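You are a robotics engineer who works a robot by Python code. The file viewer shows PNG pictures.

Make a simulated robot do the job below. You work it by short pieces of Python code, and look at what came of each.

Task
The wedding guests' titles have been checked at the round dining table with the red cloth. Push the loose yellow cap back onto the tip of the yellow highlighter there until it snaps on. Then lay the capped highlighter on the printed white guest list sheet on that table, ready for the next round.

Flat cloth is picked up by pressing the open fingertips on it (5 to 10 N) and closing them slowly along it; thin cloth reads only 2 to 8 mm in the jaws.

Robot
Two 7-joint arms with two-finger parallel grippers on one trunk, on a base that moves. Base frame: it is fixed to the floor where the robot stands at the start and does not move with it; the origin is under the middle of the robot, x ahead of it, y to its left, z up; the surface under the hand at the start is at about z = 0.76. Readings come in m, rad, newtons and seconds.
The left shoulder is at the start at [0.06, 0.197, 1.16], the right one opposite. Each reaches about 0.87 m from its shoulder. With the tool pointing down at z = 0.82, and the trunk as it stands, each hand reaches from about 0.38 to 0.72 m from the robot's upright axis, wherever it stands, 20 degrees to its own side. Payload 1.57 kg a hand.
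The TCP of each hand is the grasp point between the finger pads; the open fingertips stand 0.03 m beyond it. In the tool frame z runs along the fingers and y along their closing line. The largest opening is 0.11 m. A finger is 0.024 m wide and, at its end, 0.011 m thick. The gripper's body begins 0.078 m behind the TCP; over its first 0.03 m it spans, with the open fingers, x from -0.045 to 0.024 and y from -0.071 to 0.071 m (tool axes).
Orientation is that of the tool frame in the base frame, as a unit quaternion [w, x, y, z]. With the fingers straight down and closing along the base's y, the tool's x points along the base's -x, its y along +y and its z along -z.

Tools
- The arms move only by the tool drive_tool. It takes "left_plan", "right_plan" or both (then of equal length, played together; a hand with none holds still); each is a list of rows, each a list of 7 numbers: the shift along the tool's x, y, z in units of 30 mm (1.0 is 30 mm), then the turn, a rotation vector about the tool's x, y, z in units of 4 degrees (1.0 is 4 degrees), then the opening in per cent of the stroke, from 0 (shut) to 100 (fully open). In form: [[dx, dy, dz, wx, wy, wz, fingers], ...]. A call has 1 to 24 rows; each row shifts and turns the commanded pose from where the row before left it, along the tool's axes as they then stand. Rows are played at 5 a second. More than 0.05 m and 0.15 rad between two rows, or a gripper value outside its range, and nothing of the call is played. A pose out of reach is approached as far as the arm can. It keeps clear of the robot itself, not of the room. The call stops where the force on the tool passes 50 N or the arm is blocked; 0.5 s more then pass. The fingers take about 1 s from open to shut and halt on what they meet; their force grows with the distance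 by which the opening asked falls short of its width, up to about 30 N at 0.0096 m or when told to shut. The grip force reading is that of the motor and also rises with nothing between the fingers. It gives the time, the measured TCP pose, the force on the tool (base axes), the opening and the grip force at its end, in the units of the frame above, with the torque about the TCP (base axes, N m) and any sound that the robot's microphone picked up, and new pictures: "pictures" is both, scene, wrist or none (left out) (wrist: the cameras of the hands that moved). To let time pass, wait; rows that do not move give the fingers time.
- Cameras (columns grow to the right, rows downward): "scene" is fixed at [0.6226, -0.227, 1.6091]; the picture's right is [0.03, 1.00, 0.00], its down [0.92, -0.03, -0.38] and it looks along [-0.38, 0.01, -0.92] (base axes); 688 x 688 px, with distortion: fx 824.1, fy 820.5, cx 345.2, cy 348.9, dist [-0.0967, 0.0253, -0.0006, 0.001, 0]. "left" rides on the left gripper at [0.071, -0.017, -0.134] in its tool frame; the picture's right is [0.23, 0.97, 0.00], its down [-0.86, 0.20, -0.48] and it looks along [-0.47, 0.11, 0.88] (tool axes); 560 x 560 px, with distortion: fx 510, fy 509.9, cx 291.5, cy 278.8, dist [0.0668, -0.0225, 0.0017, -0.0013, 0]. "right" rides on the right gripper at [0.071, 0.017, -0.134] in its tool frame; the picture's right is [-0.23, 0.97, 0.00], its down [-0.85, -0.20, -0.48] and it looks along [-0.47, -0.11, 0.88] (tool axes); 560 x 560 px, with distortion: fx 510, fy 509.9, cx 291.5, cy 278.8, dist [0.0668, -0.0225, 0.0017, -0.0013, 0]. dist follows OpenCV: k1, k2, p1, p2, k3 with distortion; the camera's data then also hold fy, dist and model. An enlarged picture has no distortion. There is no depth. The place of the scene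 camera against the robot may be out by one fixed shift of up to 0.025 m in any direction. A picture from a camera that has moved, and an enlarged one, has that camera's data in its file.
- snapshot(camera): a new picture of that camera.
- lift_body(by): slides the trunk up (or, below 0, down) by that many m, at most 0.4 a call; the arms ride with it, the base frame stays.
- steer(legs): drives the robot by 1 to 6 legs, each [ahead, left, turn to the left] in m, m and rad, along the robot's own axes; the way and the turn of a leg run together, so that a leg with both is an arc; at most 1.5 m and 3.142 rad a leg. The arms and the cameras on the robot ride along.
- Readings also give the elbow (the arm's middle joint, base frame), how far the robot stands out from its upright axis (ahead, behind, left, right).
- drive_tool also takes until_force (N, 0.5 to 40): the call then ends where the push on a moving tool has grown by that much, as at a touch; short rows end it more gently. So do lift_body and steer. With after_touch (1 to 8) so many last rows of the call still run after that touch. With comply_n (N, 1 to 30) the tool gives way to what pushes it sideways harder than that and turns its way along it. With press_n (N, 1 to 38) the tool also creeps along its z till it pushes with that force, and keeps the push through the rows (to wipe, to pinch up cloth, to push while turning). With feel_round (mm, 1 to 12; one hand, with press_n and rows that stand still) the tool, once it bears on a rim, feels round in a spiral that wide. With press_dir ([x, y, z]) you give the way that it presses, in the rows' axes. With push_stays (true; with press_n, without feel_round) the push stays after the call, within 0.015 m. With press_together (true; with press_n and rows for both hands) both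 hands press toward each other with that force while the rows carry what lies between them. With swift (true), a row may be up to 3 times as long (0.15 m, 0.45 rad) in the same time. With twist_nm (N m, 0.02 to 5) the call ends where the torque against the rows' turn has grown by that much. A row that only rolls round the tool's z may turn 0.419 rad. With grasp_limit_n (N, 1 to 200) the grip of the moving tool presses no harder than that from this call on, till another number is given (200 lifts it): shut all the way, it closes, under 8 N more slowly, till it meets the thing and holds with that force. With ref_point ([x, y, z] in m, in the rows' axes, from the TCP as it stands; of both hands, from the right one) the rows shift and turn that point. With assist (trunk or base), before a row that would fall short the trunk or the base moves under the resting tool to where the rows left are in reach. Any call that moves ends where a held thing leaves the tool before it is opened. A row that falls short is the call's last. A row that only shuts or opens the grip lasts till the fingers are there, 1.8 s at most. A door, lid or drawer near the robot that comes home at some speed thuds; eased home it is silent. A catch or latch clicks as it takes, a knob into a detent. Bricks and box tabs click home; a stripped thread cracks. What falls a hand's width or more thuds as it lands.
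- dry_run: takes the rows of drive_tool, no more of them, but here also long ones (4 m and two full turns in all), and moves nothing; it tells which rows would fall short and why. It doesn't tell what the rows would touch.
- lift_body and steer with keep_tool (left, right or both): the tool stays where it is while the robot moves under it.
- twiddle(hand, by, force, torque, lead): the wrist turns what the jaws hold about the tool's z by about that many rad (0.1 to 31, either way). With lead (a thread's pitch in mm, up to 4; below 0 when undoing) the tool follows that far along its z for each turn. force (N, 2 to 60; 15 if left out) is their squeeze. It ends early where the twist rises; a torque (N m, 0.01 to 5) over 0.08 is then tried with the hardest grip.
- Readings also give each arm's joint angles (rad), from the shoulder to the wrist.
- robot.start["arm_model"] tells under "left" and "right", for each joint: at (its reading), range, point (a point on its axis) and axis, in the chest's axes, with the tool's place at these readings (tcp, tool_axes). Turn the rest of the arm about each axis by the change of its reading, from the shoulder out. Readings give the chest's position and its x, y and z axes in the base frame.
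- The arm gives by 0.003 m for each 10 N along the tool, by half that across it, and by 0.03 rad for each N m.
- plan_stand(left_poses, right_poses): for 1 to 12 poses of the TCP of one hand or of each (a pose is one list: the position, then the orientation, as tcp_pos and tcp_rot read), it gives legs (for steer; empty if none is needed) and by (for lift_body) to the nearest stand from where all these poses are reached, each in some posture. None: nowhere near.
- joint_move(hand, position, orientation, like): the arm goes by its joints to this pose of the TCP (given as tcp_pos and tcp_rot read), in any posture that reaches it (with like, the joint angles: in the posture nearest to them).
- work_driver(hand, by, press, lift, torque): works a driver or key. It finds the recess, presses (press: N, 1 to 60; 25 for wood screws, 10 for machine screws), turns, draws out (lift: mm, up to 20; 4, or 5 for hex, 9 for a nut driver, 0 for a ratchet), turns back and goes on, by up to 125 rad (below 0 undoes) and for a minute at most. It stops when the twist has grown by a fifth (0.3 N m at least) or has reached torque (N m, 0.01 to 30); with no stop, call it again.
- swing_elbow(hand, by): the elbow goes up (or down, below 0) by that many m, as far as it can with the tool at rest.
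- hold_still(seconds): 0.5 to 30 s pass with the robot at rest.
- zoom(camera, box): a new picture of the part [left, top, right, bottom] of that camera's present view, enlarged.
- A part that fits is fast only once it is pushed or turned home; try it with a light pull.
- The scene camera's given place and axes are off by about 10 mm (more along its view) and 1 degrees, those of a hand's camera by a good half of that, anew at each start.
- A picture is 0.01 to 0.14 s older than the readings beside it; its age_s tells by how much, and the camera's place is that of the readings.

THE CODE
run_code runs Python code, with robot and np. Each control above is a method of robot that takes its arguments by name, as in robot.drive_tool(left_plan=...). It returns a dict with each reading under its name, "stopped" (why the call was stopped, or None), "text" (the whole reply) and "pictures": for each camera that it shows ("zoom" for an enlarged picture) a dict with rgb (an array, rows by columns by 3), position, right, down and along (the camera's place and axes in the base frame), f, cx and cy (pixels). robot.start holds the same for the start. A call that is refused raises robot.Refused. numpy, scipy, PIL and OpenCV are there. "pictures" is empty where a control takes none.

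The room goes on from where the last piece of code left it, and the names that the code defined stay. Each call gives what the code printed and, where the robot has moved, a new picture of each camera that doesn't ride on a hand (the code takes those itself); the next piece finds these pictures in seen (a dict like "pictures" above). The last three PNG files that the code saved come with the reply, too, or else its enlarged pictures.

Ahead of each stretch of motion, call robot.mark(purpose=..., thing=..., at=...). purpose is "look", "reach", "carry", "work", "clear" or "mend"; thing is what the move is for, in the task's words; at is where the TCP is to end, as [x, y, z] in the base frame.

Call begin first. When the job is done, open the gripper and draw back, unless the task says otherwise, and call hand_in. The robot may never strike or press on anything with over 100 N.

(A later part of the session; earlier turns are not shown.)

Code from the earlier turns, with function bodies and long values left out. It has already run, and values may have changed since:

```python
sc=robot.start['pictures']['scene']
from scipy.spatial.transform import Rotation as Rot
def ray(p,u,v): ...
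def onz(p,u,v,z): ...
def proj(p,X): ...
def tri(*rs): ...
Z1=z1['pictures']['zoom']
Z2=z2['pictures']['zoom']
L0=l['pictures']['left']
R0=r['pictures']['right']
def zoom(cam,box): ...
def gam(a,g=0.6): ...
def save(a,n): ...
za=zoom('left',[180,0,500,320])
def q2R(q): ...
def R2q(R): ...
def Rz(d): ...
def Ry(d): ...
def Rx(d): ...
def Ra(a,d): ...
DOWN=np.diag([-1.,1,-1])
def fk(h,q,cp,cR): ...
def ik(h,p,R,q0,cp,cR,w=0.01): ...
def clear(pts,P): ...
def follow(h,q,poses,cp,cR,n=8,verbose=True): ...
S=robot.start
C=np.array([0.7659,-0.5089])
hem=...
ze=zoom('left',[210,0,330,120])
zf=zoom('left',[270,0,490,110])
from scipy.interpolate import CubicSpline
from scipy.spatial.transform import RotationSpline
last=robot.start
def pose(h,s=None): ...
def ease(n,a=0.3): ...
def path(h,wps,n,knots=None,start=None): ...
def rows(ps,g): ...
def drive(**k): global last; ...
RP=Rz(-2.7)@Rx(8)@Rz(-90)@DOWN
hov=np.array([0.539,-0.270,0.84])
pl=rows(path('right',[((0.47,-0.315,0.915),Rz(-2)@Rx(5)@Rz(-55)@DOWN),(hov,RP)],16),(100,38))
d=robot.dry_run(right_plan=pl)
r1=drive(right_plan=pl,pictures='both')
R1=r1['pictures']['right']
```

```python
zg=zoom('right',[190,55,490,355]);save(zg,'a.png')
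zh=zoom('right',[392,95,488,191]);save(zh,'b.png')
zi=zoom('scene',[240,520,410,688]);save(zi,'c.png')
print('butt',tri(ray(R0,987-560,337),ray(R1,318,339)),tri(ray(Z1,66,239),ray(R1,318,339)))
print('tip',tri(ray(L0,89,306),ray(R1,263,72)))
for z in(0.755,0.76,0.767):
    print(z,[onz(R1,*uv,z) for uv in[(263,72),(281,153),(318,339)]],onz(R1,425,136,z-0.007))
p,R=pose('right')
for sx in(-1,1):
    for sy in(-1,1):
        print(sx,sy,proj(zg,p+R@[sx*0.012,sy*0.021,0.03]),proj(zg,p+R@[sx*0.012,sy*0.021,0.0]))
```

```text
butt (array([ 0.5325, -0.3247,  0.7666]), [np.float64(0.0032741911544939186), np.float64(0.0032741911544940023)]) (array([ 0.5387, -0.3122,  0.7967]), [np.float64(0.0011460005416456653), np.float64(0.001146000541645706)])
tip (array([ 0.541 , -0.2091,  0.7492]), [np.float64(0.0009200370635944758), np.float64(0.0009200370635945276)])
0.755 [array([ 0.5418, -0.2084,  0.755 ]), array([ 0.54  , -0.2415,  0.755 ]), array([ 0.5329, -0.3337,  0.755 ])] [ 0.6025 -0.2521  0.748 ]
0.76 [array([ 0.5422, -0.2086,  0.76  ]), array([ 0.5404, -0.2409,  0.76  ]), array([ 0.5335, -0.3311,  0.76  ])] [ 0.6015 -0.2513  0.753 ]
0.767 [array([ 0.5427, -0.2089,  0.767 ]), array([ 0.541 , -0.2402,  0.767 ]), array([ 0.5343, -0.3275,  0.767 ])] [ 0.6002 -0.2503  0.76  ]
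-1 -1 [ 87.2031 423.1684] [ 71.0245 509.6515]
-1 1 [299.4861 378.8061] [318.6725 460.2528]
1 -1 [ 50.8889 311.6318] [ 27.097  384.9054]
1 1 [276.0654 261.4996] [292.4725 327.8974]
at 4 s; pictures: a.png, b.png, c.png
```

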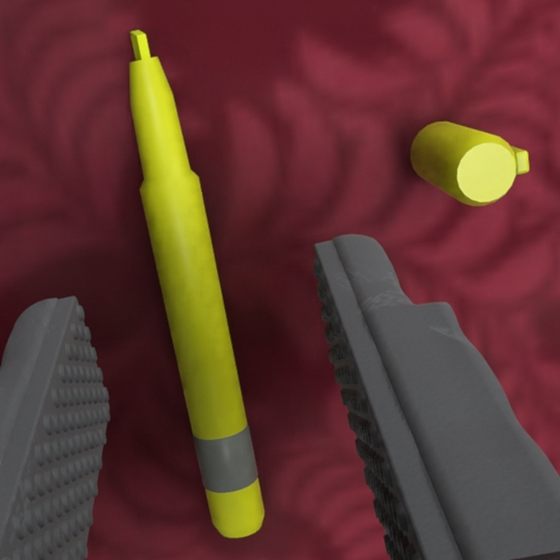

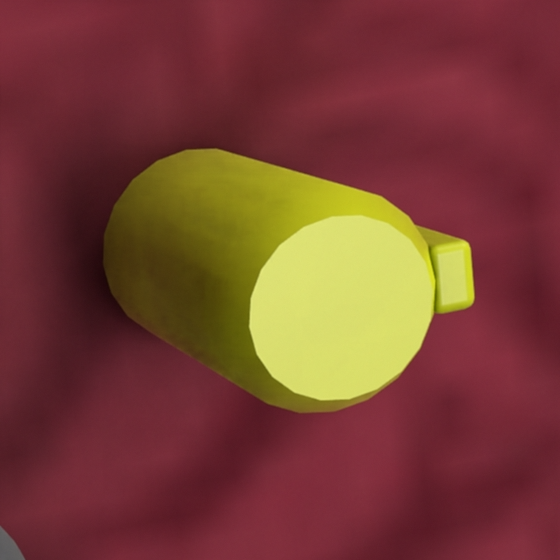

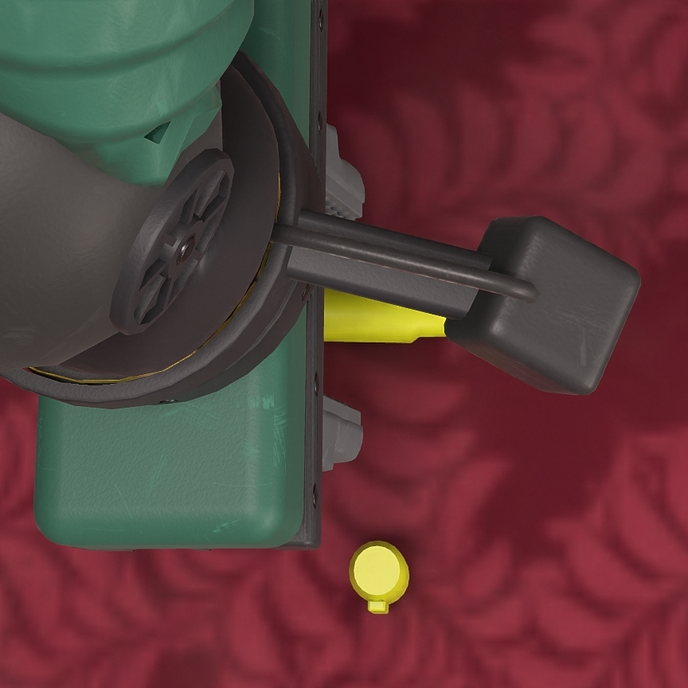

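```python
F=p+R@[0.012,0,0.03]
a_=onz(zi,362,217,F[2]);b_=onz(zi,362,425,F[2]);print(F,a_,b_,(a_+b_)/2)
soff=F-(a_+b_)/2;print('scene off',soff)
print('cam box',R1['position'],onz(zi,550,305,R1['position'][2]+0.02))
for z in(0.757,0.762,0.767):
    print(z,[onz(Z1,*uv,z)+soff for uv in[(615,248),(472,246),(66,239)]],onz(Z2,333,358,z+0.033)+soff)
a_=onz(zg,76,297,F[2]);b_=onz(zg,315,244,F[2]);print(a_,b_)
roff=F-(a_+b_)/2;roff_t=R.T@roff;print('right off',roff,roff_t)
def shifted(pic,o):
    q=dict(pic);q['position']=np.array(pic['position'])+o;return q
zg2=shifted(zg,roff);zh2=shifted(zh,roff);R02=shifted(R0,DOWN@roff_t)
for z in(0.757,0.762,0.767):
    X=[onz(zg2,*uv,z) for uv in[(137,31),(171,182),(239,533)]]
    print(z,X,np.linalg.norm(X[0]-X[2]),'cap base',onz(zh2,203,245,z-0.007),[onz(zh2,342,308,z-0.007+hh) for hh in(0.036,0.04)])
print(tri(ray(R02,987-560,337),ray(zg2,239,533)))
```

```text
[ 0.538  -0.2529  0.8123] [ 0.5228 -0.2391  0.8123] [ 0.5698 -0.2402  0.8123] [ 0.5463 -0.2396  0.8123]
scene off [-0.0083 -0.0133  0.    ]
cam box [ 0.5583 -0.2167  0.9826] [ 0.563  -0.2028  1.0026]
0.757 [array([ 0.5333, -0.2087,  0.757 ]), array([ 0.5319, -0.2402,  0.757 ]), array([ 0.5276, -0.3297,  0.757 ])] [ 0.5926 -0.2512  0.79  ]
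0.762 [array([ 0.5338, -0.2088,  0.762 ]), array([ 0.5324, -0.2402,  0.762 ]), array([ 0.5281, -0.3292,  0.762 ])] [ 0.5928 -0.2512  0.795 ]
0.767 [array([ 0.5343, -0.209 ,  0.767 ]), array([ 0.5329, -0.2402,  0.767 ]), array([ 0.5286, -0.3287,  0.767 ])] [ 0.5929 -0.2511  0.8   ]
[ 0.5224 -0.2506  0.8123] [ 0.5664 -0.2525  0.8123]
right off [-0.0064 -0.0013  0.    ] [-0.0016 -0.0063 -0.0002]
0.757 [array([ 0.5356, -0.2098,  0.757 ]), array([ 0.5339, -0.2428,  0.757 ]), array([ 0.5264, -0.3348,  0.757 ])] 0.12537185691601224 cap base [ 0.5963 -0.2538  0.75  ] [array([ 0.5972, -0.2544,  0.786 ]), array([ 0.5963, -0.2537,  0.79  ])]
0.762 [array([ 0.536, -0.21 ,  0.762]), array([ 0.5343, -0.2423,  0.762 ]), array([ 0.527 , -0.3322,  0.762 ])] 0.12259322533542683 cap base [ 0.5954 -0.253   0.755 ] [array([ 0.5961, -0.2535,  0.791 ]), array([ 0.5952, -0.2528,  0.795 ])]
0.767 [array([ 0.5363, -0.2102,  0.767 ]), array([ 0.5347, -0.2417,  0.767 ]), array([ 0.5275, -0.3297,  0.767 ])] 0.11981459375484146 cap base [ 0.5944 -0.2523  0.76  ] [array([ 0.5949, -0.2526,  0.796 ]), array([ 0.594 , -0.2518,  0.8   ])]
(array([ 0.5283, -0.3287,  0.7701]), [np.float64(0.0007299186291551487), np.float64(0.0007299186291552357)])
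at 4 s; pictures: none, as the robot has not moved
```

```python
RP=Rz(-4)@Rx(8)@Rz(-90)@DOWN
ps=path('right',[((0.5322,-0.275,0.798),RP)],7)
for k in range(1,9): ps.append((np.array([0.5322,-0.275,0.798-0.0012*k]),RP))
r2=drive(right_plan=rows(ps,np.r_[np.linspace(36,28,7),[28]*8]),until_force=3,pictures='wrist')
R2=r2['pictures']['right'];save(R2,'a.png')
```

```text
time_s: 8.3
left_tcp_pos: [0.3066, -0.0606, 1.0495]
left_tcp_rot: [-0.001, 0.0, 1.0, 0.001]
left_wrist_force: [1.0, 0.4, 0.0]
left_moment: [-0.02, 0.04, -0.01]
left_opening: 0.1101
left_grasp_force: 0.0
left_joint angles: [-0.445, 0.194, 0.398, 2.065, -0.096, 0.901, 0.897]
left_elbow: [0.1344, 0.1451, 1.4569]
right_tcp_pos: [0.5323, -0.2736, 0.7919]
right_tcp_rot: [-0.049, 0.73, 0.679, 0.052]
right_wrist_force: [0.0, 0.6, -0.2]
right_moment: [-0.01, 0.0, 0.05]
right_opening: 0.0297
right_grasp_force: 0.0
right_joint angles: [0.108, 1.072, -0.171, 1.532, 0.513, 0.621, 1.019]
right_elbow: [0.3459, -0.2321, 1.2799]
right joints allow a turn about the tool's z of: [2.269, -5.061]
trunk travel left (down, up): [-0.656, 0.334]
robot x, y, heading: [-0.0001, -0.0007, -0.004]
stands out: [0.588, 0.29, 0.285, 0.364]
chest position: [0.0029, -0.0023, 1.1598]
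chest axes: [[1.0, 0.0, -0.0021], [0.0, 1.0, 0.0011], [0.0021, -0.0011, 1.0]]
stopped in row 15 (right hand): the force on the tool changed by as much as was asked; the commanded pose now lies on the row's line, as far along as the tool got
at 8 s; pictures: scene, a.png
```

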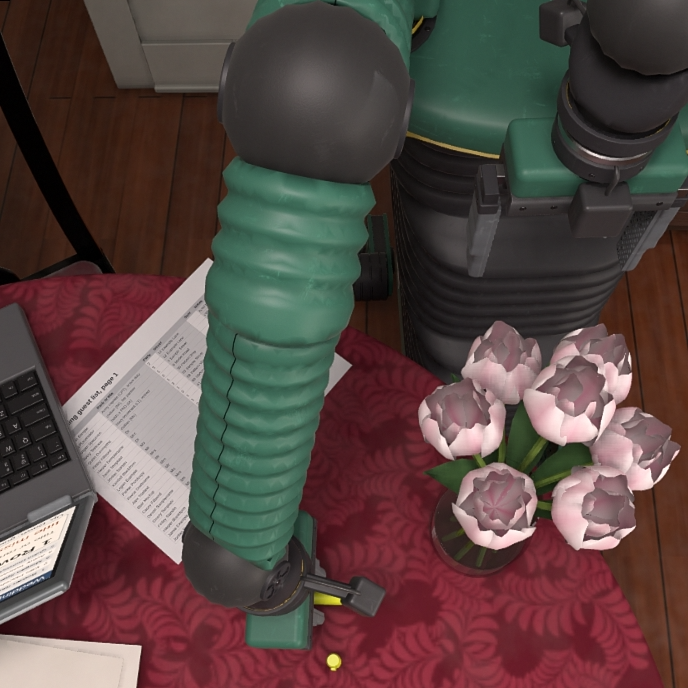

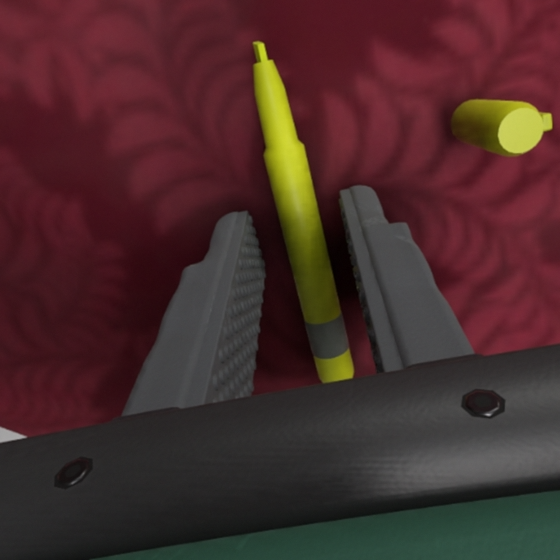

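```python
zj=zoom('right',[440,68,560,188]);save(zj,'b.png')
zk0=zoom('right',[190,25,370,205])
r3=drive(right_plan=[[0,0,0,0,0,0,g] for g in(22,16,11,5,0)],pictures='wrist')
zk=zoom('right',[190,25,370,205]);save(np.hstack([zk0['rgb'],zk['rgb']]),'c.png')
R3=r3['pictures']['right'];save(R3,'a.png')
```

```text
time_s: 9.8
left_tcp_pos: [0.3066, -0.0606, 1.0495]
left_tcp_rot: [-0.001, 0.0, 1.0, 0.001]
left_wrist_force: [0.4, 0.6, 0.7]
left_mean force: [-0.26, -0.09, 0.05]
left_moment: [-0.02, -0.02, 0.01]
left_opening: 0.1101
left_grasp_force: 0.1
left_joint angles: [-0.445, 0.192, 0.398, 2.065, -0.096, 0.901, 0.897]
left_elbow: [0.1344, 0.1451, 1.4569]
right_tcp_pos: [0.5326, -0.2738, 0.7919]
right_tcp_rot: [-0.05, 0.731, 0.679, 0.054]
right_wrist_force: [0.0, 0.7, 0.1]
right_mean force: [-0.04, 0.15, 0.55]
right_moment: [-0.01, 0.02, 0.04]
right_opening: 0.0112
right_grasp_force: 29.7
right_joint angles: [0.113, 1.072, -0.168, 1.532, 0.515, 0.621, 1.014]
right_elbow: [0.3481, -0.2371, 1.2763]
right joints allow a turn about the tool's z of: [2.269, -5.061]
trunk travel left (down, up): [-0.656, 0.334]
robot x, y, heading: [-0.0001, -0.0007, -0.004]
stands out: [0.589, 0.29, 0.285, 0.365]
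chest position: [0.0029, -0.0024, 1.1598]
chest axes: [[1.0, 0.0, -0.0021], [0.0, 1.0, 0.0012], [0.0021, -0.0012, 1.0]]
at 10 s; pictures: scene, b.png, c.png, a.png
```

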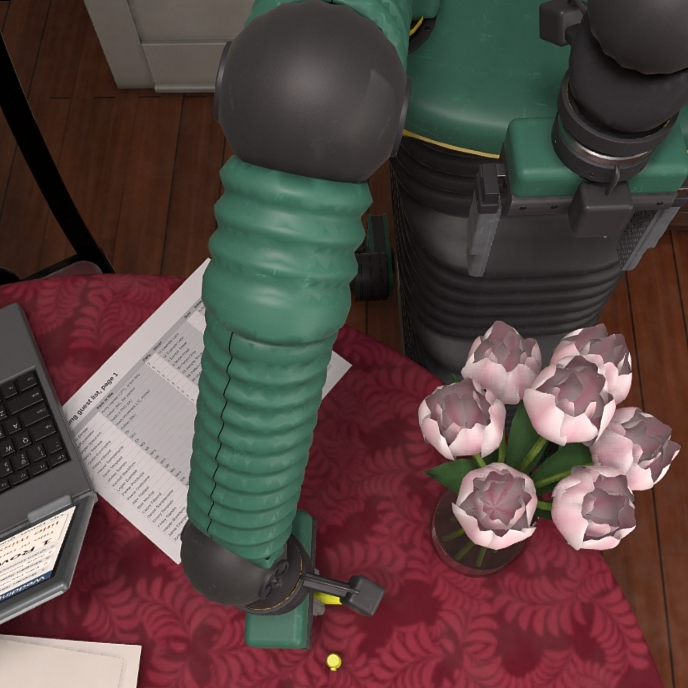

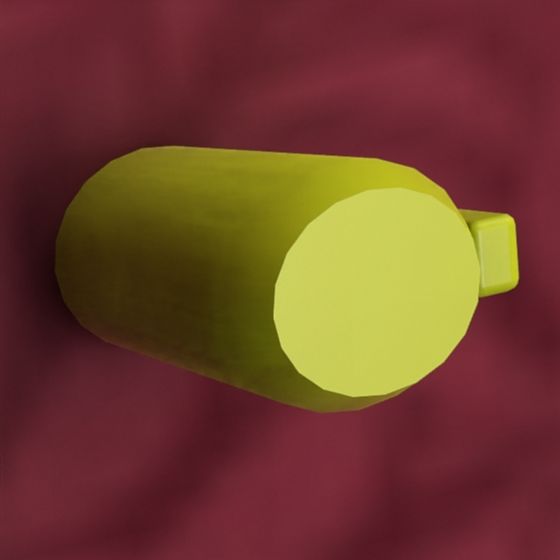

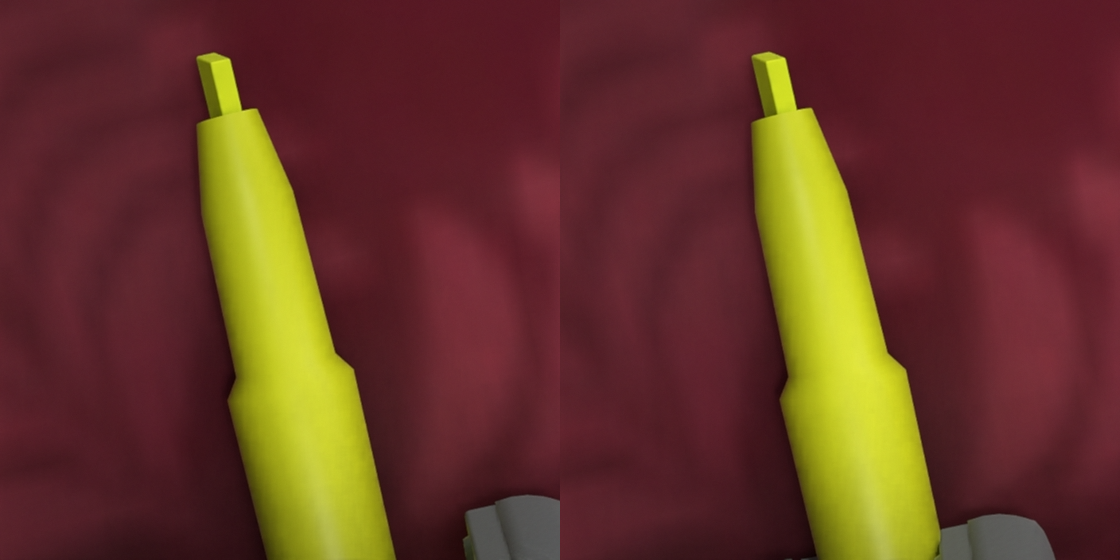

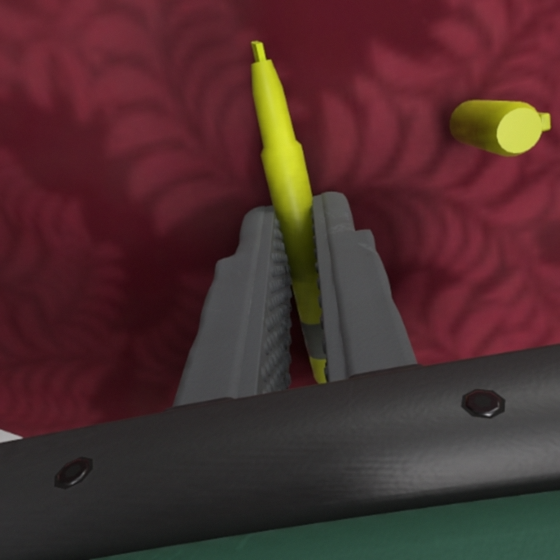

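```python
p3,RR3=pose('right')
a0=np.array([RR3[0,0],RR3[1,0],0]);a0/=np.linalg.norm(a0)
a_t=RR3.T@a0;a_t[1]=0
tip_t=RR3.T@(np.array([0.537,-0.2098,0.767])-p3);print(a_t,tip_t);tip_t[1]=0
p2,RR2=pose('right',r2)
zj2=shifted(zj,RR2@roff_t)
print('cap',onz(zj2,165,247,0.76),[onz(zj2,377,292,0.76+hh) for hh in(0.036,0.038,0.04)],tri(ray(zj2,377,292),ray(zh2,342,308)))
CAP=np.array([0.594,-0.2515,0.76])
RI=Rz(-10)@Rx(50)@Rz(-90)@DOWN;PI=np.array([0.32,-0.43,0.885])
wps=[((0.522,-0.282,0.84),Rz(-5)@Rx(14)@Rz(-90)@DOWN),((0.41,-0.33,0.885),Rz(-8)@Rx(30)@Rz(-90)@DOWN),(PI,RI)]
q=follow('right',np.array(last['right_joint angles']),[(np.array(a),b) for a,b in wps],np.array(last['chest position']),np.eye(3))
cp=np.array([-0.107,-0.162,1.16]);cR=Rz(-10)
for s in np.linspace(0,1,7): q,e=ik('right',PI,RI,q,np.array([0,0,1.16])*(1-s)+cp*s,Rz(-10*s))
print(q,e,fk('right',q,cp,cR)[2][3])
tipW=PI+RI@tip_t;aW=RI@a_t;print(tipW,aW)
for hd,t in((18,40),(12,40),(15,45)):
    RL=Rz(hd)@Ry(-t)@DOWN
    m_t=RL.T@[0,0,-1];mouth_t=np.array([0.012,0,0.025])+0.012*m_t
    G=CAP-RL@mouth_t
    print('--',hd,t,G)
    ql=follow('left',np.array(last['left_joint angles']),[(G-0.06*RL[:,2],RL),(G,RL),(G+[-0.02,-0.005,0.06],RL)],cp,cR)
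    for roll in(0,20,-20):
        RLI=Ra(aW,roll)@Rz(-10)@Rx(-48.5)@Ry(-t)@DOWN
        follow('left',ql,[(tipW+0.012*aW-RLI@mouth_t,RLI)],cp,cR,n=12)
```

```text
[0.9892 0.     0.1467] [ 0.0598 -0.0003  0.034 ]
cap [ 0.5934 -0.2512  0.76  ] [array([ 0.594 , -0.2514,  0.796 ]), array([ 0.5933, -0.251 ,  0.798 ]), array([ 0.5926, -0.2506,  0.8   ])] (array([ 0.5967, -0.2534,  0.7882]), [np.float64(0.0005676697839223584), np.float64(0.0005676697839224782)])
right q [ 0.21  0.96 -0.13  1.59  0.54  0.72  0.94] err 0.0000 elbow [ 0.329 -0.26   1.31 ] wrist [ 0.517 -0.341  1.076] [(0.212, 1.24), (0.196, 0.84)] 0.185
right q [ 0.63  0.79 -0.02  1.88  0.64  0.86  0.54] err 0.0000 elbow [ 0.259 -0.343  1.355] wrist [ 0.393 -0.45   1.095] [(0.331, 1.34), (0.247, 0.88)] 0.199
right q [ 1.02  1.04 -0.07  1.57  0.57  1.34  0.3 ] err 0.0001 elbow [ 0.208 -0.442  1.289] wrist [ 0.288 -0.613  1.041] [(0.441, 1.29), (0.372, 0.89)] 0.262
[0.5504 0.998  0.1739 1.6991 0.7549 1.0314 0.5531] 4.255095489663307e-05 [ 0.13   -0.5454  1.3009]
[ 0.3312 -0.3665  0.9089] [0.1299 0.7369 0.6634]
-- 18 40 [ 0.5875 -0.2536  0.7989]
left q [-0.69  1.24 -0.32  1.2  -0.7   0.5   1.71] err 0.0002 elbow [ 0.191 -0.201  1.23 ] wrist [ 0.402 -0.314  1.031] [(0.23, 1.06), (0.188, 0.86)] 0.176
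left q [-0.58  1.43 -0.28  0.93 -0.69  0.53  1.63] err 0.0001 elbow [ 0.22  -0.182  1.171] wrist [ 0.439 -0.302  0.985] [(0.202, 1.03), (0.188, 0.87)] 0.188
left q [-0.64  1.23 -0.3   1.16 -0.7   0.52  1.65] err 0.0000 elbow [ 0.201 -0.19   1.234] wrist [ 0.419 -0.307  1.045] [(0.216, 1.08), (0.187, 0.9)] 0.187
left q [-1.23  0.91 -0.71  2.36 -0.29 -1.11  1.67] err 0.0001 elbow [ 0.051 -0.23   1.331] wrist [ 0.202 -0.163  1.066] [(0.283, 1.07), (0.259, 1.0)] 0.181
left q [-1.19  0.71 -0.62  2.3  -0.34 -0.64  1.87] err 0.0001 elbow [ 0.051 -0.19   1.379] wrist [ 0.205 -0.202  1.108] [(0.292, 1.11), (0.269, 1.0)] 0.184
left q [-1.17  1.14 -0.75  2.33 -0.27 -1.53  1.48] err 0.0001 elbow [ 0.073 -0.256  1.269] wrist [ 0.218 -0.129  1.024] [(0.26, 1.02), (0.241, 0.99)] 0.178
-- 12 40 [ 0.5873 -0.2529  0.7989]
left q [-0.72  1.21 -0.38  1.31 -0.72  0.35  1.67] err 0.0002 elbow [ 0.185 -0.203  1.241] wrist [ 0.397 -0.293  1.031] [(0.216, 1.04), (0.181, 0.89)] 0.172
left q [-0.59  1.39 -0.32  1.04 -0.71  0.39  1.6 ] err 0.0001 elbow [ 0.217 -0.184  1.184] wrist [ 0.434 -0.285  0.985] [(0.193, 1.03), (0.181, 0.89)] 0.181
left q [-0.65  1.2  -0.33  1.25 -0.71  0.39  1.6 ] err 0.0000 elbow [ 0.197 -0.19   1.244] wrist [ 0.415 -0.29   1.045] [(0.206, 1.07), (0.182, 0.93)] 0.181
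left q [-1.18  0.88 -0.66  2.36 -0.28 -1.09  1.61] err 0.0001 elbow [ 0.062 -0.222  1.338] wrist [ 0.202 -0.163  1.066] [(0.283, 1.07), (0.259, 1.0)] 0.177
left q [-1.15  0.69 -0.57  2.3  -0.32 -0.63  1.82] err 0.0001 elbow [ 0.058 -0.185  1.382] wrist [ 0.205 -0.202  1.108] [(0.292, 1.11), (0.269, 1.0)] 0.18
left q [-1.11  1.09 -0.69  2.33 -0.3  -1.5   1.41] err 0.0001 elbow [ 0.087 -0.246  1.281] wrist [ 0.218 -0.129  1.024] [(0.26, 1.02), (0.241, 0.99)] 0.172
-- 15 45 [ 0.5851 -0.2539  0.7982]
left q [-0.82  1.27 -0.47  1.3  -0.8   0.38  1.9 ] err 0.0002 elbow [ 0.166 -0.223  1.224] wrist [ 0.378 -0.309  1.013] [(0.238, 1.01), (0.185, 0.86)] 0.175
left q [-0.67  1.44 -0.41  1.04 -0.79  0.42  1.82] err 0.0001 elbow [ 0.202 -0.201  1.171] wrist [ 0.419 -0.298  0.97 ] [(0.211, 1.0), (0.185, 0.86)] 0.185
left q [-0.75  1.24 -0.42  1.25 -0.8   0.41  1.82] err 0.0000 elbow [ 0.181 -0.209  1.231] wrist [ 0.399 -0.303  1.03 ] [(0.224, 1.04), (0.185, 0.9)] 0.185
left q [-1.49  1.12 -0.9   2.38 -0.13 -1.14  1.9 ] err 0.0001 elbow [-0.015 -0.266  1.278] wrist [ 0.182 -0.171  1.056] [(0.304, 1.06), (0.268, 0.98)] 0.181
left q [-1.47  0.86 -0.86  2.31 -0.29 -0.66  2.08] err 0.0001 elbow [-0.008 -0.228  1.346] wrist [ 0.185 -0.214  1.102] [(0.314, 1.1), (0.277, 0.98)] 0.183
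left q [-1.41  1.36 -0.88  2.35  0.   -1.57  1.73] err 0.0001 elbow [ 0.008 -0.285  1.203] wrist [ 0.2   -0.133  1.01 ] [(0.278, 1.01), (0.251, 0.97)] 0.178
at 10 s; pictures: none, as the robot has not moved
```

```python
PI=np.array([0.335,-0.425,0.885])
wps=[((0.524,-0.281,0.835),Rz(-5)@Rx(12)@Rz(-90)@DOWN),((0.43,-0.335,0.885),Rz(-8)@Rx(29)@Rz(-90)@DOWN),(PI,RI)]
pl=rows(path('right',wps,14),0)
d=robot.dry_run(right_plan=pl);print(d['text'])
if 'every row is in reach' in d['text']:
    robot.mark(purpose='carry',thing='yellow highlighter',at=PI.tolist())
    r4=drive(right_plan=pl,pictures='both');save(r4['pictures']['right'],'a.png')
    zk2=zoom('right',[190,25,370,205]);save(np.hstack([zk['rgb'],zk2['rgb']]),'b.png')
    sc4=r4['pictures']['scene'];p4,RR4=pose('right');u,v=proj(sc4,p4+RR4@[0,0,0.025]-soff)
    zl=zoom('scene',[u-80,v-80,u+80,v+80]);save(zl,'c.png')
```

```text
every row is in reach
time_s: 13.0
left_tcp_pos: [0.3066, -0.0606, 1.0495]
left_tcp_rot: [-0.001, 0.0, 1.0, 0.001]
left_wrist_force: [-0.5, 0.1, 0.0]
left_moment: [0.03, 0.0, 0.01]
left_opening: 0.1101
left_grasp_force: 0.1
left_joint angles: [-0.442, 0.19, 0.398, 2.068, -0.093, 0.899, 0.89]
left_elbow: [0.1338, 0.1466, 1.4577]
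right_tcp_pos: [0.3346, -0.4249, 0.886]
right_tcp_rot: [-0.272, 0.694, 0.583, 0.323]
right_wrist_force: [0.5, -0.3, -0.1]
right_moment: [-0.01, 0.01, 0.02]
right_opening: 0.0112
right_grasp_force: 28.9
right_joint angles: [0.99, 1.026, -0.063, 1.573, 0.586, 1.339, 0.319]
right_elbow: [0.2149, -0.4393, 1.2909]
right joints allow a turn about the tool's z of: [2.967, -4.538]
trunk travel left (down, up): [-0.656, 0.334]
robot x, y, heading: [-0.0001, -0.0007, -0.004]
stands out: [0.383, 0.291, 0.284, 0.661]
chest position: [0.0014, -0.0036, 1.1589]
chest axes: [[1.0, 0.0, -0.0015], [0.0, 1.0, 0.0025], [0.0015, -0.0025, 1.0]]
at 13 s; pictures: scene, a.png, b.png, c.png
```

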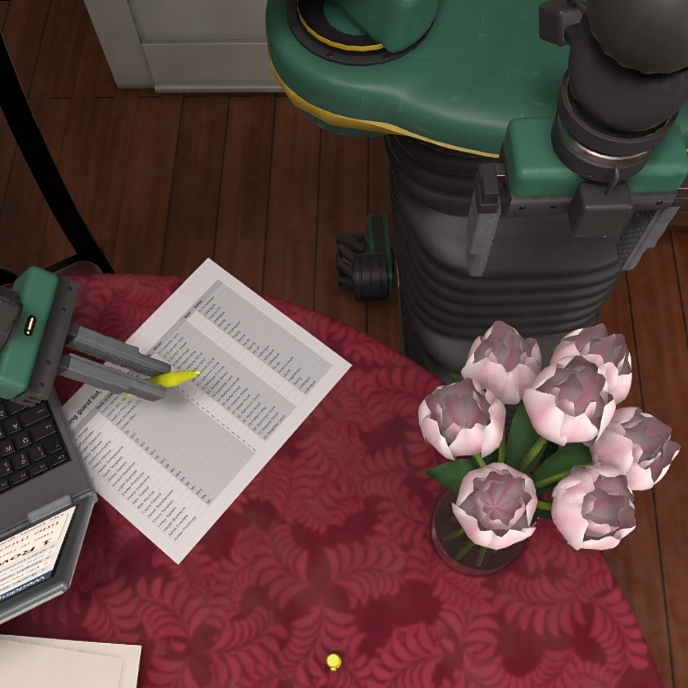

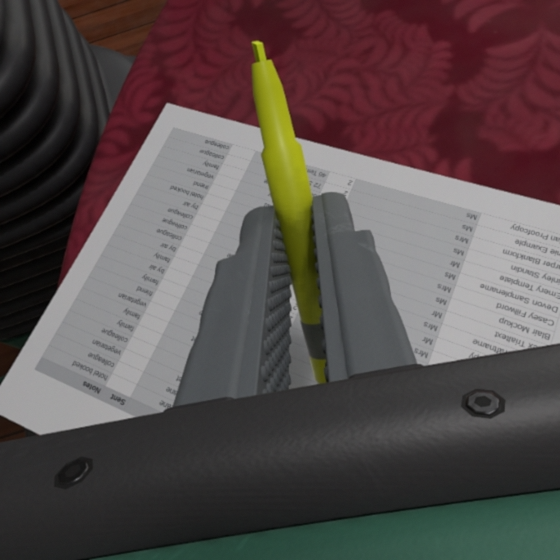

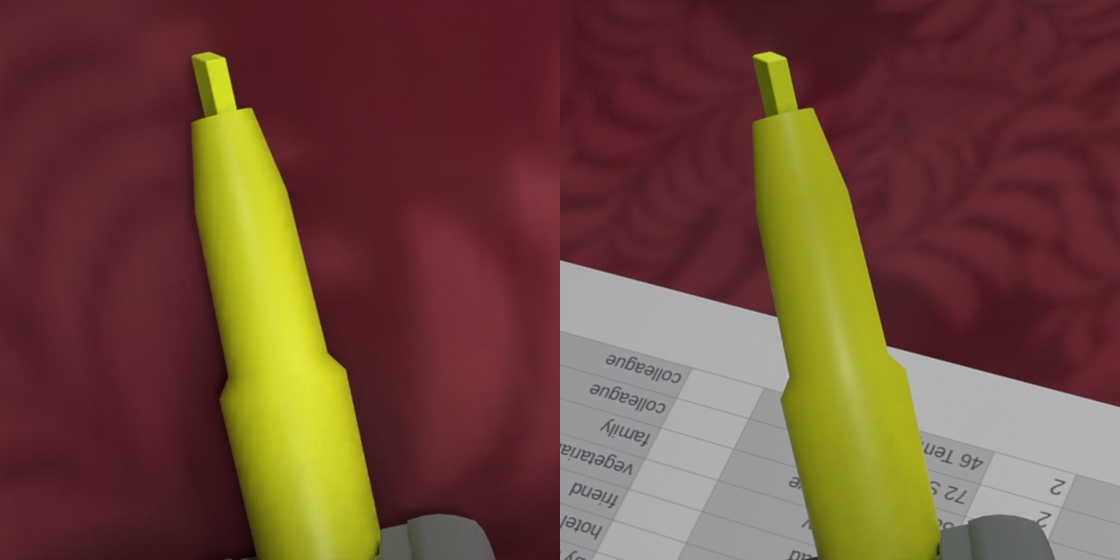

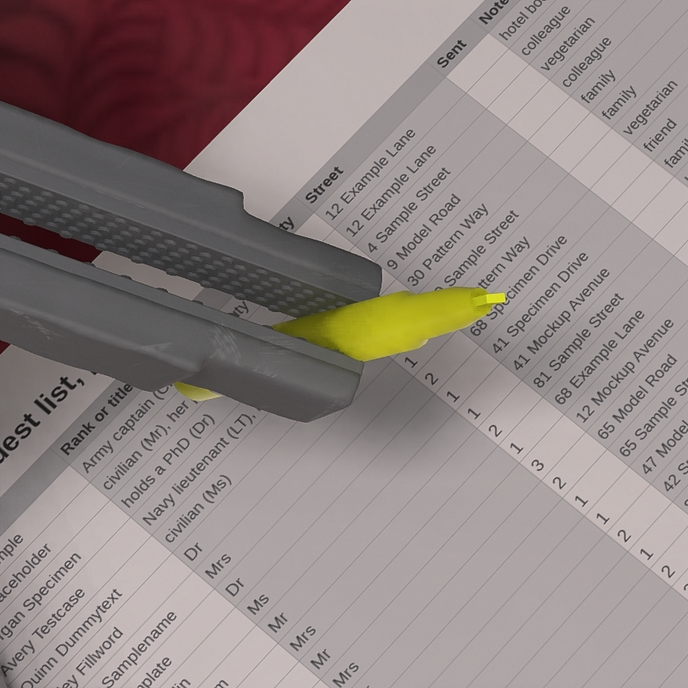

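```python
zm=zoom('scene',[568,150,688,330]);save(gam(zm['rgb'],0.5),'a.png')
zn=zoom('scene',[250,60,450,320]);save(gam(zn['rgb'],0.5),'b.png')
print(onz(sc,660,232,0),onz(sc,390,150,0),onz(sc,395,210,0))
```

```text
[-0.3127  0.5213  0.    ] [-0.5535 -0.084   0.    ] [-0.3862 -0.0816  0.    ]
at 13 s; pictures: a.png, b.png
```

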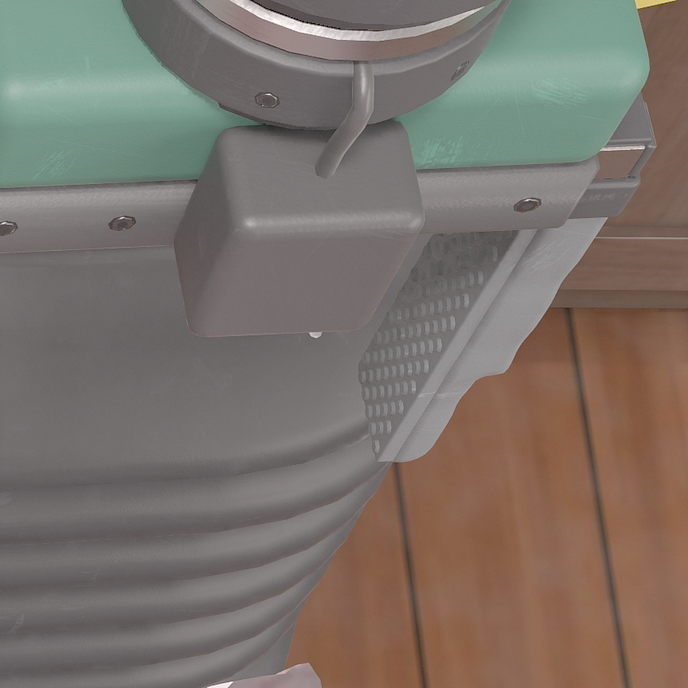

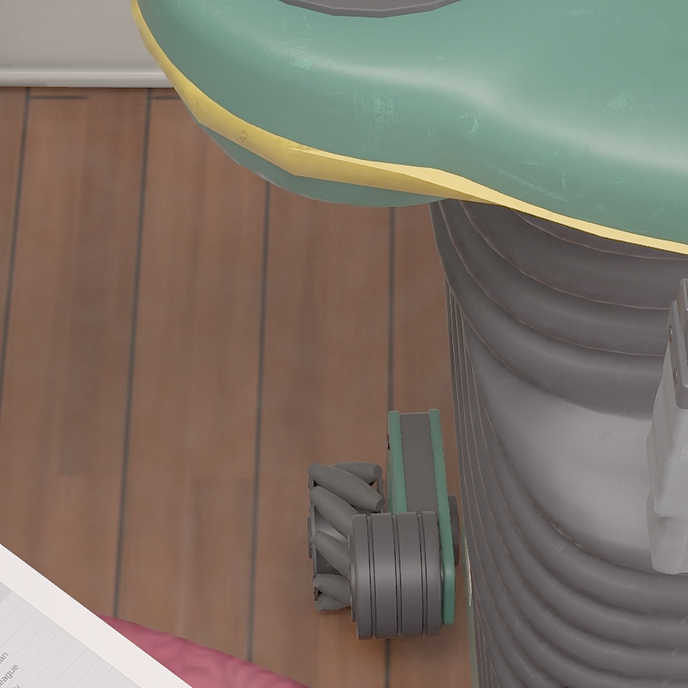

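```python
def sdepth(u,v,dep):
    o,d=ray(sc,u,v);return o+d*dep/(d@sc['along'])+soff
OB={'flowers':[],'laptop':[],'chest':[]}
for u,v,rp in[(503,362,38),(592,362,40),(570,400,45),(461,418,42),(635,448,42),(594,508,42),(495,506,42)]:
    for dd in(-0.02,0,0.03): OB['flowers'].append(np.r_[sdepth(u,v,0.625*38/rp+dd),0.031])
for z in(0.92,0.96,1.0):
    for uv in[(427,473),(452,376)]: OB['flowers'].append(np.r_[onz(sc,*uv,z)+soff,0.005])
for z in(0.8,0.84,0.88): OB['flowers'].append([0.468,-0.101,z,0.05])
h0=np.array([0.422,-0.491,0.78]);h1=np.array([0.547,-0.434,1.01]);hd_=np.array([0.433,-0.9,0])
for s in np.linspace(0,1,12):
    for t in np.linspace(0,0.3,12): OB['laptop'].append(np.r_[h0+s*(h1-h0)+(t+0.01)*hd_,0.012])
for uv in[(272,60),(300,105),(350,127),(400,135),(450,148),(500,158),(560,160)]:
    for z in(0.98,1.01): OB['chest'].append(np.r_[onz(sc,*uv,z)+soff,0.003])
OB={k:np.array(v) for k,v in OB.items()};print(OB['chest'][::2],OB['flowers'][1:21:3])
def handS(h,op=0.04):
    s=-1 if h=='left' else 1
    L=[[0,y*(op/2+0.008),z,0.014] for y in(-1,1) for z in(0.018,0,-0.02,-0.04,-0.06)]
    L+=[[0,y,z,0.026] for y in(-0.042,-0.02,0,0.02,0.042) for z in(-0.098,-0.12)]
    L+=[[-0.028,0,-0.095,0.022],[0.078,s*0.019,-0.148,0.025],[0.045,s*0.01,-0.16,0.012]]
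    L+=[[0,0,z,0.04] for z in(-0.16,-0.19,-0.22)]
    return np.array(L,float)
def armS(h,q,cp):
    P,Q,pts=fk(h,q,cp,np.eye(3));H=handS(h);H[:,:3]=P+H[:,:3]@Q.T
    A=[np.r_[pts[5]+s*(pts[3]-pts[5]),0.043+0.01*s] for s in np.linspace(0,1,9)]+[np.r_[pts[3]+s*(pts[1]-pts[3]),0.055] for s in np.linspace(0,1,8)]
    return np.vstack([H,A])
def gap(A,B): return float((np.linalg.norm(A[:,None,:3]-B[None,:,:3],axis=2)-A[:,None,3]-B[None,:,3]).min())
def sim(pL,pR,ql,qr,every=2):
    cp=np.array(last['chest position']);n=len(pL or pR)
    for i in range(1,n):
        el=er=0
        if pL: ql,el=ik('left',*pL[i],ql,cp,np.eye(3))
        if pR: qr,er=ik('right',*pR[i],qr,cp,np.eye(3))
        if i%every==0 or i==n-1:
            A=armS('left',ql,cp);B=armS('right',qr,cp)
            print(i,'L',{k:round(gap(A[:-8],o),3) for k,o in OB.items()},'R',{k:round(gap(B[:-8],o),3) for k,o in OB.items()},'LR %.3f %.3f'%(gap(A,B),gap(A[10:],B[10:])),'err %.3f %.3f'%(el,er))
    print('ql',ql.round(2),fk('left',ql,cp,np.eye(3))[2][3],'qr',qr.round(2),fk('right',qr,cp,np.eye(3))[2][3])
    return ql,qr
def unit(v): v=np.array(v,float);return v/np.linalg.norm(v)
def frame(z,xh):
    z=unit(z);x=unit(xh-(xh@z)*z);return np.c_[x,np.cross(z,x),z]
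zR=Rz(0)@[0,np.sin(np.radians(52)),-np.cos(np.radians(52))]
zL=Rz(20)@[0,-np.sin(np.radians(47)),-np.cos(np.radians(47))]
n_=unit(np.cross(zR,zL));c=np.linalg.solve([[1,zR@zL],[zR@zL,1]],[a_t[2],np.sin(np.radians(5))])
b=c[0]*zR+c[1]*zL;aH=b+n_*np.sqrt(1-b@b);print('aH',aH)
RH=frame(zR,aH);LH=frame(zL,aH)
grip_t=tip_t-a_t*tip_t[0]/a_t[0];print(grip_t)
GP=np.array([0.305,-0.365,0.885])
PRH=GP-RH@grip_t;PLH=GP-0.032*aH-0.021*zL
pR=path('right',[(PRH,RH)],20)
pL=path('left',[((0.285,-0.16,1.02),Rz(6)@Rx(-16)@DOWN),(PLH-0.045*zL,LH)],20)
ql,qr=sim(pL,pR,np.array(last['left_joint angles']),np.array(last['right_joint angles']))
ql,qr=sim(path('left',[(PLH,LH)],4,start=pL[-1]),None,ql,qr,4)
print('--- fetch cap')
RC=Rz(20)@Ry(-12)@DOWN;PC=CAP+[0,0,0.012]-0.03*RC[:,2]
zLI=Rz(12)@[0,-np.sin(np.radians(52)),-np.cos(np.radians(52))];LI=frame(zLI,np.array([0,0,1.]));PLI=np.array([0.30,-0.31,0.845])
pR2=path('right',[(PRH-0.035*zR+[0.01,0,0.005],Rx(-8)@RH),((0.44,-0.36,0.94),Rz(12)@Rx(18)@Ry(-10)@DOWN),(PC-0.05*RC[:,2],RC)],20,start=(PRH,RH))
pL2=path('left',[(PLI,LI)],20,start=(PLH,LH))
ql2,qr2=sim(pL2,pR2,ql,qr)
ql2,qr2=sim(None,path('right',[(PC,RC)],4,start=pR2[-1]),ql2,qr2,4)
```

```text
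[[ 0.0424 -0.2943  0.98    0.003 ]
 [ 0.0994 -0.2672  0.98    0.003 ]
 [ 0.127  -0.2205  0.98    0.003 ]
 [ 0.1377 -0.1741  0.98    0.003 ]
 [ 0.1538 -0.1286  0.98    0.003 ]
 [ 0.1662 -0.0832  0.98    0.003 ]
 [ 0.1696 -0.0276  0.98    0.003 ]] [[ 0.3878 -0.113   1.0281  0.031 ]
 [ 0.4012 -0.0543  1.0571  0.031 ]
 [ 0.4471 -0.09    1.109   0.031 ]
 [ 0.4441 -0.1552  1.0686  0.031 ]
 [ 0.4678 -0.0342  1.0603  0.031 ]
 [ 0.5055 -0.0641  1.0443  0.031 ]
 [ 0.5014 -0.1332  1.0451  0.031 ]]
aH [-0.9251 -0.1    -0.3663]
[0.     0.     0.0252]
2 L {'flowers': 0.034, 'laptop': 0.398, 'chest': 0.098} R {'flowers': 0.246, 'laptop': 0.097, 'chest': 0.252} LR 0.125 0.125 err 0.000 0.000
4 L {'flowers': 0.039, 'laptop': 0.381, 'chest': 0.093} R {'flowers': 0.24, 'laptop': 0.105, 'chest': 0.251} LR 0.110 0.110 err 0.000 0.000
6 L {'flowers': 0.045, 'laptop': 0.357, 'chest': 0.084} R {'flowers': 0.232, 'laptop': 0.114, 'chest': 0.25} LR 0.091 0.091 err 0.000 0.000
8 L {'flowers': 0.054, 'laptop': 0.331, 'chest': 0.086} R {'flowers': 0.225, 'laptop': 0.124, 'chest': 0.236} LR 0.075 0.075 err 0.000 0.000
10 L {'flowers': 0.055, 'laptop': 0.305, 'chest': 0.088} R {'flowers': 0.221, 'laptop': 0.123, 'chest': 0.227} LR 0.064 0.064 err 0.000 0.000
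12 L {'flowers': 0.06, 'laptop': 0.276, 'chest': 0.084} R {'flowers': 0.217, 'laptop': 0.124, 'chest': 0.223} LR 0.062 0.062 err 0.000 0.000
14 L {'flowers': 0.06, 'laptop': 0.248, 'chest': 0.066} R {'flowers': 0.212, 'laptop': 0.127, 'chest': 0.222} LR 0.070 0.070 err 0.000 0.000
16 L {'flowers': 0.062, 'laptop': 0.219, 'chest': 0.044} R {'flowers': 0.209, 'laptop': 0.132, 'chest': 0.21} LR 0.037 0.089 err 0.000 0.000
18 L {'flowers': 0.066, 'laptop': 0.199, 'chest': 0.032} R {'flowers': 0.208, 'laptop': 0.128, 'chest': 0.203} LR 0.017 0.105 err 0.000 0.000
20 L {'flowers': 0.069, 'laptop': 0.191, 'chest': 0.03} R {'flowers': 0.208, 'laptop': 0.127, 'chest': 0.2} LR 0.012 0.105 err 0.000 0.000
ql [-0.86  0.73  0.23  1.97 -0.1  -0.35  0.99] [0.2058 0.0135 1.3678] qr [ 1.31  1.02  0.41  1.7   0.14  1.25 -1.4 ] [ 0.146  -0.4677  1.2949]
4 L {'flowers': 0.07, 'laptop': 0.156, 'chest': 0.049} R {'flowers': 0.208, 'laptop': 0.127, 'chest': 0.2} LR 0.002 0.076 err 0.000 0.000
ql [-0.9   0.87  0.21  1.81 -0.09 -0.33  0.98] [ 0.2156 -0.0124  1.3336] qr [ 1.31  1.02  0.41  1.7   0.14  1.25 -1.4 ] [ 0.146  -0.4677  1.2949]
--- fetch cap
2 L {'flowers': 0.069, 'laptop': 0.156, 'chest': 0.05} R {'flowers': 0.216, 'laptop': 0.132, 'chest': 0.203} LR 0.002 0.083 err 0.000 0.000
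4 L {'flowers': 0.066, 'laptop': 0.156, 'chest': 0.054} R {'flowers': 0.231, 'laptop': 0.131, 'chest': 0.214} LR 0.003 0.099 err 0.000 0.000
6 L {'flowers': 0.06, 'laptop': 0.156, 'chest': 0.061} R {'flowers': 0.22, 'laptop': 0.108, 'chest': 0.239} LR 0.013 0.099 err 0.000 0.000
8 L {'flowers': 0.055, 'laptop': 0.157, 'chest': 0.062} R {'flowers': 0.177, 'laptop': 0.082, 'chest': 0.239} LR 0.044 0.089 err 0.000 0.000
10 L {'flowers': 0.049, 'laptop': 0.159, 'chest': 0.056} R {'flowers': 0.135, 'laptop': 0.063, 'chest': 0.241} LR 0.090 0.093 err 0.000 0.000
12 L {'flowers': 0.043, 'laptop': 0.163, 'chest': 0.051} R {'flowers': 0.103, 'laptop': 0.046, 'chest': 0.25} LR 0.096 0.096 err 0.000 0.000
14 L {'flowers': 0.037, 'laptop': 0.169, 'chest': 0.046} R {'flowers': 0.076, 'laptop': 0.052, 'chest': 0.263} LR 0.098 0.098 err 0.000 0.000
16 L {'flowers': 0.033, 'laptop': 0.175, 'chest': 0.041} R {'flowers': 0.064, 'laptop': 0.075, 'chest': 0.28} LR 0.107 0.107 err 0.000 0.000
18 L {'flowers': 0.028, 'laptop': 0.181, 'chest': 0.036} R {'flowers': 0.063, 'laptop': 0.098, 'chest': 0.286} LR 0.116 0.116 err 0.000 0.000
20 L {'flowers': 0.026, 'laptop': 0.183, 'chest': 0.035} R {'flowers': 0.055, 'laptop': 0.107, 'chest': 0.285} LR 0.120 0.120 err 0.000 0.000
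ql [-0.24  1.39  0.89  1.93  0.13 -0.59  1.87] [0.354  0.0963 1.1951] qr [ 0.28  0.93  0.17  1.6  -0.06  0.44 -0.49] [ 0.3209 -0.2674  1.3179]
4 L {'flowers': 0.026, 'laptop': 0.183, 'chest': 0.035} R {'flowers': 0.042, 'laptop': 0.12, 'chest': 0.268} LR 0.114 0.114 err 0.000 0.000
ql [-0.24  1.39  0.89  1.93  0.13 -0.59  1.87] [0.354  0.0963 1.1951] qr [ 0.25  1.07  0.15  1.51 -0.06  0.39 -0.49] [ 0.3413 -0.2666  1.2782]
at 13 s; pictures: none, as the robot has not moved
```

```python
GP=np.array([0.315,-0.365,0.875])
PRH=GP-RH@grip_t;PLH=GP-0.036*aH-0.0215*zL
pR=path('right',[(PRH,RH)],20)
pL=path('left',[((0.288,-0.16,1.02),Rz(6)@Rx(-16)@DOWN),(PLH-0.045*zL,LH)],20)
ql,qr=sim(pL,pR,np.array(last['left_joint angles']),np.array(last['right_joint angles']),4)
ql,qr=sim(path('left',[(PLH,LH)],4,start=pL[-1]),None,ql,qr,4)
print('--- fetch cap')
RC=Rz(12)@Ry(-15)@DOWN;PC=CAP+[0,0,0.012]-0.03*RC[:,2]
LI=LH@Rz(-62) if (LH@Rz(-62))[2,0]>0 else LH@Rz(62);PLI=PLH+[0.005,0.01,-0.03]
aL_t=LH.T@aH;aI=LI@aL_t;print('aI',aI)
pR2=path('right',[(PRH-0.035*zR+[0.01,0,0.005],Rx(-8)@RH),((0.44,-0.36,0.94),Rz(12)@Rx(18)@Ry(-10)@DOWN),(PC-0.05*RC[:,2],RC)],20,start=(PRH,RH))
ql2,qr2=sim(None,pR2,ql,qr)
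ql2,qr2=sim(None,path('right',[(PC,RC)],4,start=pR2[-1]),ql2,qr2,4)
print('--- back')
tipI=PLI+LI@[0,0,0.0215]+0.0965*aI
mR_t=RC.T@[0,0,-1];mouthR_t=RC.T@(CAP-PC)
RRI=frame(-aI,np.array([-0.85,0.5,0]))@frame(mR_t,np.array([1.,0,0])).T;PRI=tipI+0.012*aI-RRI@mouthR_t
print(RRI,PRI,tipI)
pR3=path('right',[(PC+[-0.015,-0.01,0.06],RC),((0.45,-0.37,0.98),Rz(0)@Rx(20)@Ry(-22)@DOWN),(PRI,RRI)],20,start=(PC,RC))
pL3=path('left',[(PLI,LI)],20,start=(PLH,LH))
sim(pL3,pR3,ql2,qr2)
plR=rows(pR,0);plL=rows(pL,(100,29))
print(np.linalg.norm(np.array(plR)[:,3:6],axis=1).max()*np.radians(4))
print(robot.dry_run(left_plan=plL,right_plan=plR)['text'])
```

```text
4 L {'flowers': 0.038, 'laptop': 0.379, 'chest': 0.094} R {'flowers': 0.24, 'laptop': 0.103, 'chest': 0.253} LR 0.110 0.110 err 0.000 0.000
8 L {'flowers': 0.052, 'laptop': 0.328, 'chest': 0.09} R {'flowers': 0.224, 'laptop': 0.119, 'chest': 0.238} LR 0.077 0.077 err 0.000 0.000
12 L {'flowers': 0.055, 'laptop': 0.27, 'chest': 0.088} R {'flowers': 0.216, 'laptop': 0.115, 'chest': 0.226} LR 0.068 0.068 err 0.000 0.000
16 L {'flowers': 0.052, 'laptop': 0.209, 'chest': 0.047} R {'flowers': 0.208, 'laptop': 0.12, 'chest': 0.221} LR 0.039 0.102 err 0.000 0.000
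20 L {'flowers': 0.06, 'laptop': 0.179, 'chest': 0.041} R {'flowers': 0.206, 'laptop': 0.114, 'chest': 0.213} LR 0.016 0.114 err 0.000 0.000
ql [-0.81  0.77  0.26  1.94 -0.12 -0.35  0.97] [0.2198 0.0155 1.359 ] qr [ 1.29  1.06  0.41  1.66  0.14  1.24 -1.39] [ 0.1533 -0.4704  1.2843]
4 L {'flowers': 0.057, 'laptop': 0.144, 'chest': 0.062} R {'flowers': 0.206, 'laptop': 0.114, 'chest': 0.213} LR 0.006 0.078 err 0.000 0.000
ql [-0.85  0.91  0.24  1.78 -0.11 -0.33  0.95] [ 0.2289 -0.0097  1.3241] qr [ 1.29  1.06  0.41  1.66  0.14  1.24 -1.39] [ 0.1533 -0.4704  1.2843]
--- fetch cap
aI [-0.5848 -0.7167  0.3799]
2 L {'flowers': 0.057, 'laptop': 0.144, 'chest': 0.062} R {'flowers': 0.214, 'laptop': 0.119, 'chest': 0.215} LR 0.005 0.082 err 0.000 0.000
4 L {'flowers': 0.057, 'laptop': 0.144, 'chest': 0.062} R {'flowers': 0.23, 'laptop': 0.12, 'chest': 0.225} LR -0.002 0.092 err 0.000 0.000
6 L {'flowers': 0.057, 'laptop': 0.144, 'chest': 0.062} R {'flowers': 0.216, 'laptop': 0.1, 'chest': 0.247} LR -0.004 0.083 err 0.000 0.000
8 L {'flowers': 0.057, 'laptop': 0.144, 'chest': 0.062} R {'flowers': 0.174, 'laptop': 0.079, 'chest': 0.241} LR 0.037 0.070 err 0.000 0.000
10 L {'flowers': 0.057, 'laptop': 0.144, 'chest': 0.062} R {'flowers': 0.132, 'laptop': 0.062, 'chest': 0.241} LR 0.066 0.066 err 0.000 0.000
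12 L {'flowers': 0.057, 'laptop': 0.144, 'chest': 0.062} R {'flowers': 0.099, 'laptop': 0.05, 'chest': 0.245} LR 0.053 0.053 err 0.000 0.000
14 L {'flowers': 0.057, 'laptop': 0.144, 'chest': 0.062} R {'flowers': 0.072, 'laptop': 0.058, 'chest': 0.254} LR 0.048 0.048 err 0.000 0.000
16 L {'flowers': 0.057, 'laptop': 0.144, 'chest': 0.062} R {'flowers': 0.058, 'laptop': 0.078, 'chest': 0.268} LR 0.050 0.050 err 0.000 0.000
18 L {'flowers': 0.057, 'laptop': 0.144, 'chest': 0.062} R {'flowers': 0.053, 'laptop': 0.1, 'chest': 0.28} LR 0.061 0.061 err 0.000 0.000
20 L {'flowers': 0.057, 'laptop': 0.144, 'chest': 0.062} R {'flowers': 0.043, 'laptop': 0.109, 'chest': 0.28} LR 0.055 0.055 err 0.000 0.000
ql [-0.85  0.91  0.24  1.78 -0.11 -0.33  0.95] [ 0.2289 -0.0097  1.3241] qr [ 0.25  0.9   0.12  1.69  0.01  0.31 -0.4 ] [ 0.3174 -0.259   1.3268]
4 L {'flowers': 0.057, 'laptop': 0.144, 'chest': 0.062} R {'flowers': 0.034, 'laptop': 0.126, 'chest': 0.267} LR 0.040 0.040 err 0.000 0.000
ql [-0.85  0.91  0.24  1.78 -0.11 -0.33  0.95] [ 0.2289 -0.0097  1.3241] qr [ 0.23  1.05  0.11  1.58  0.01  0.27 -0.4 ] [ 0.3396 -0.259   1.286 ]
--- back
[[-0.6093  0.1946  0.7687]
 [ 0.7785  0.3308  0.5334]
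 [-0.1505  0.9234 -0.353 ]] [ 0.2598 -0.4538  0.9146] [ 0.2969 -0.4206  0.8949]
2 L {'flowers': 0.056, 'laptop': 0.143, 'chest': 0.062} R {'flowers': 0.037, 'laptop': 0.12, 'chest': 0.271} LR 0.046 0.046 err 0.000 0.000
4 L {'flowers': 0.055, 'laptop': 0.141, 'chest': 0.065} R {'flowers': 0.05, 'laptop': 0.1, 'chest': 0.283} LR 0.063 0.063 err 0.000 0.000
6 L {'flowers': 0.053, 'laptop': 0.138, 'chest': 0.07} R {'flowers': 0.062, 'laptop': 0.073, 'chest': 0.263} LR 0.062 0.062 err 0.000 0.000
8 L {'flowers': 0.051, 'laptop': 0.136, 'chest': 0.077} R {'flowers': 0.085, 'laptop': 0.057, 'chest': 0.244} LR 0.053 0.053 err 0.000 0.000
10 L {'flowers': 0.049, 'laptop': 0.134, 'chest': 0.078} R {'flowers': 0.129, 'laptop': 0.064, 'chest': 0.228} LR 0.074 0.074 err 0.000 0.000
12 L {'flowers': 0.047, 'laptop': 0.132, 'chest': 0.077} R {'flowers': 0.17, 'laptop': 0.077, 'chest': 0.201} LR 0.066 0.091 err 0.000 0.000
14 L {'flowers': 0.044, 'laptop': 0.131, 'chest': 0.076} R {'flowers': 0.205, 'laptop': 0.106, 'chest': 0.176} LR 0.052 0.108 err 0.000 0.000
16 L {'flowers': 0.041, 'laptop': 0.131, 'chest': 0.075} R {'flowers': 0.247, 'laptop': 0.136, 'chest': 0.16} LR 0.067 0.124 err 0.000 0.000
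18 L {'flowers': 0.039, 'laptop': 0.131, 'chest': 0.075} R {'flowers': 0.278, 'laptop': 0.159, 'chest': 0.152} LR 0.094 0.146 err 0.000 0.000
20 L {'flowers': 0.038, 'laptop': 0.131, 'chest': 0.074} R {'flowers': 0.289, 'laptop': 0.167, 'chest': 0.153} LR 0.107 0.147 err 0.000 0.000
ql [-0.59  1.06  0.54  1.77  0.22 -0.4   1.45] [0.2879 0.0218 1.2842] qr [ 1.9   1.08  0.42  1.91  0.62  1.1  -1.3 ] [-0.0215 -0.4773  1.2776]
0.13060475835833596
every row is in reach
at 13 s; pictures: scene
```

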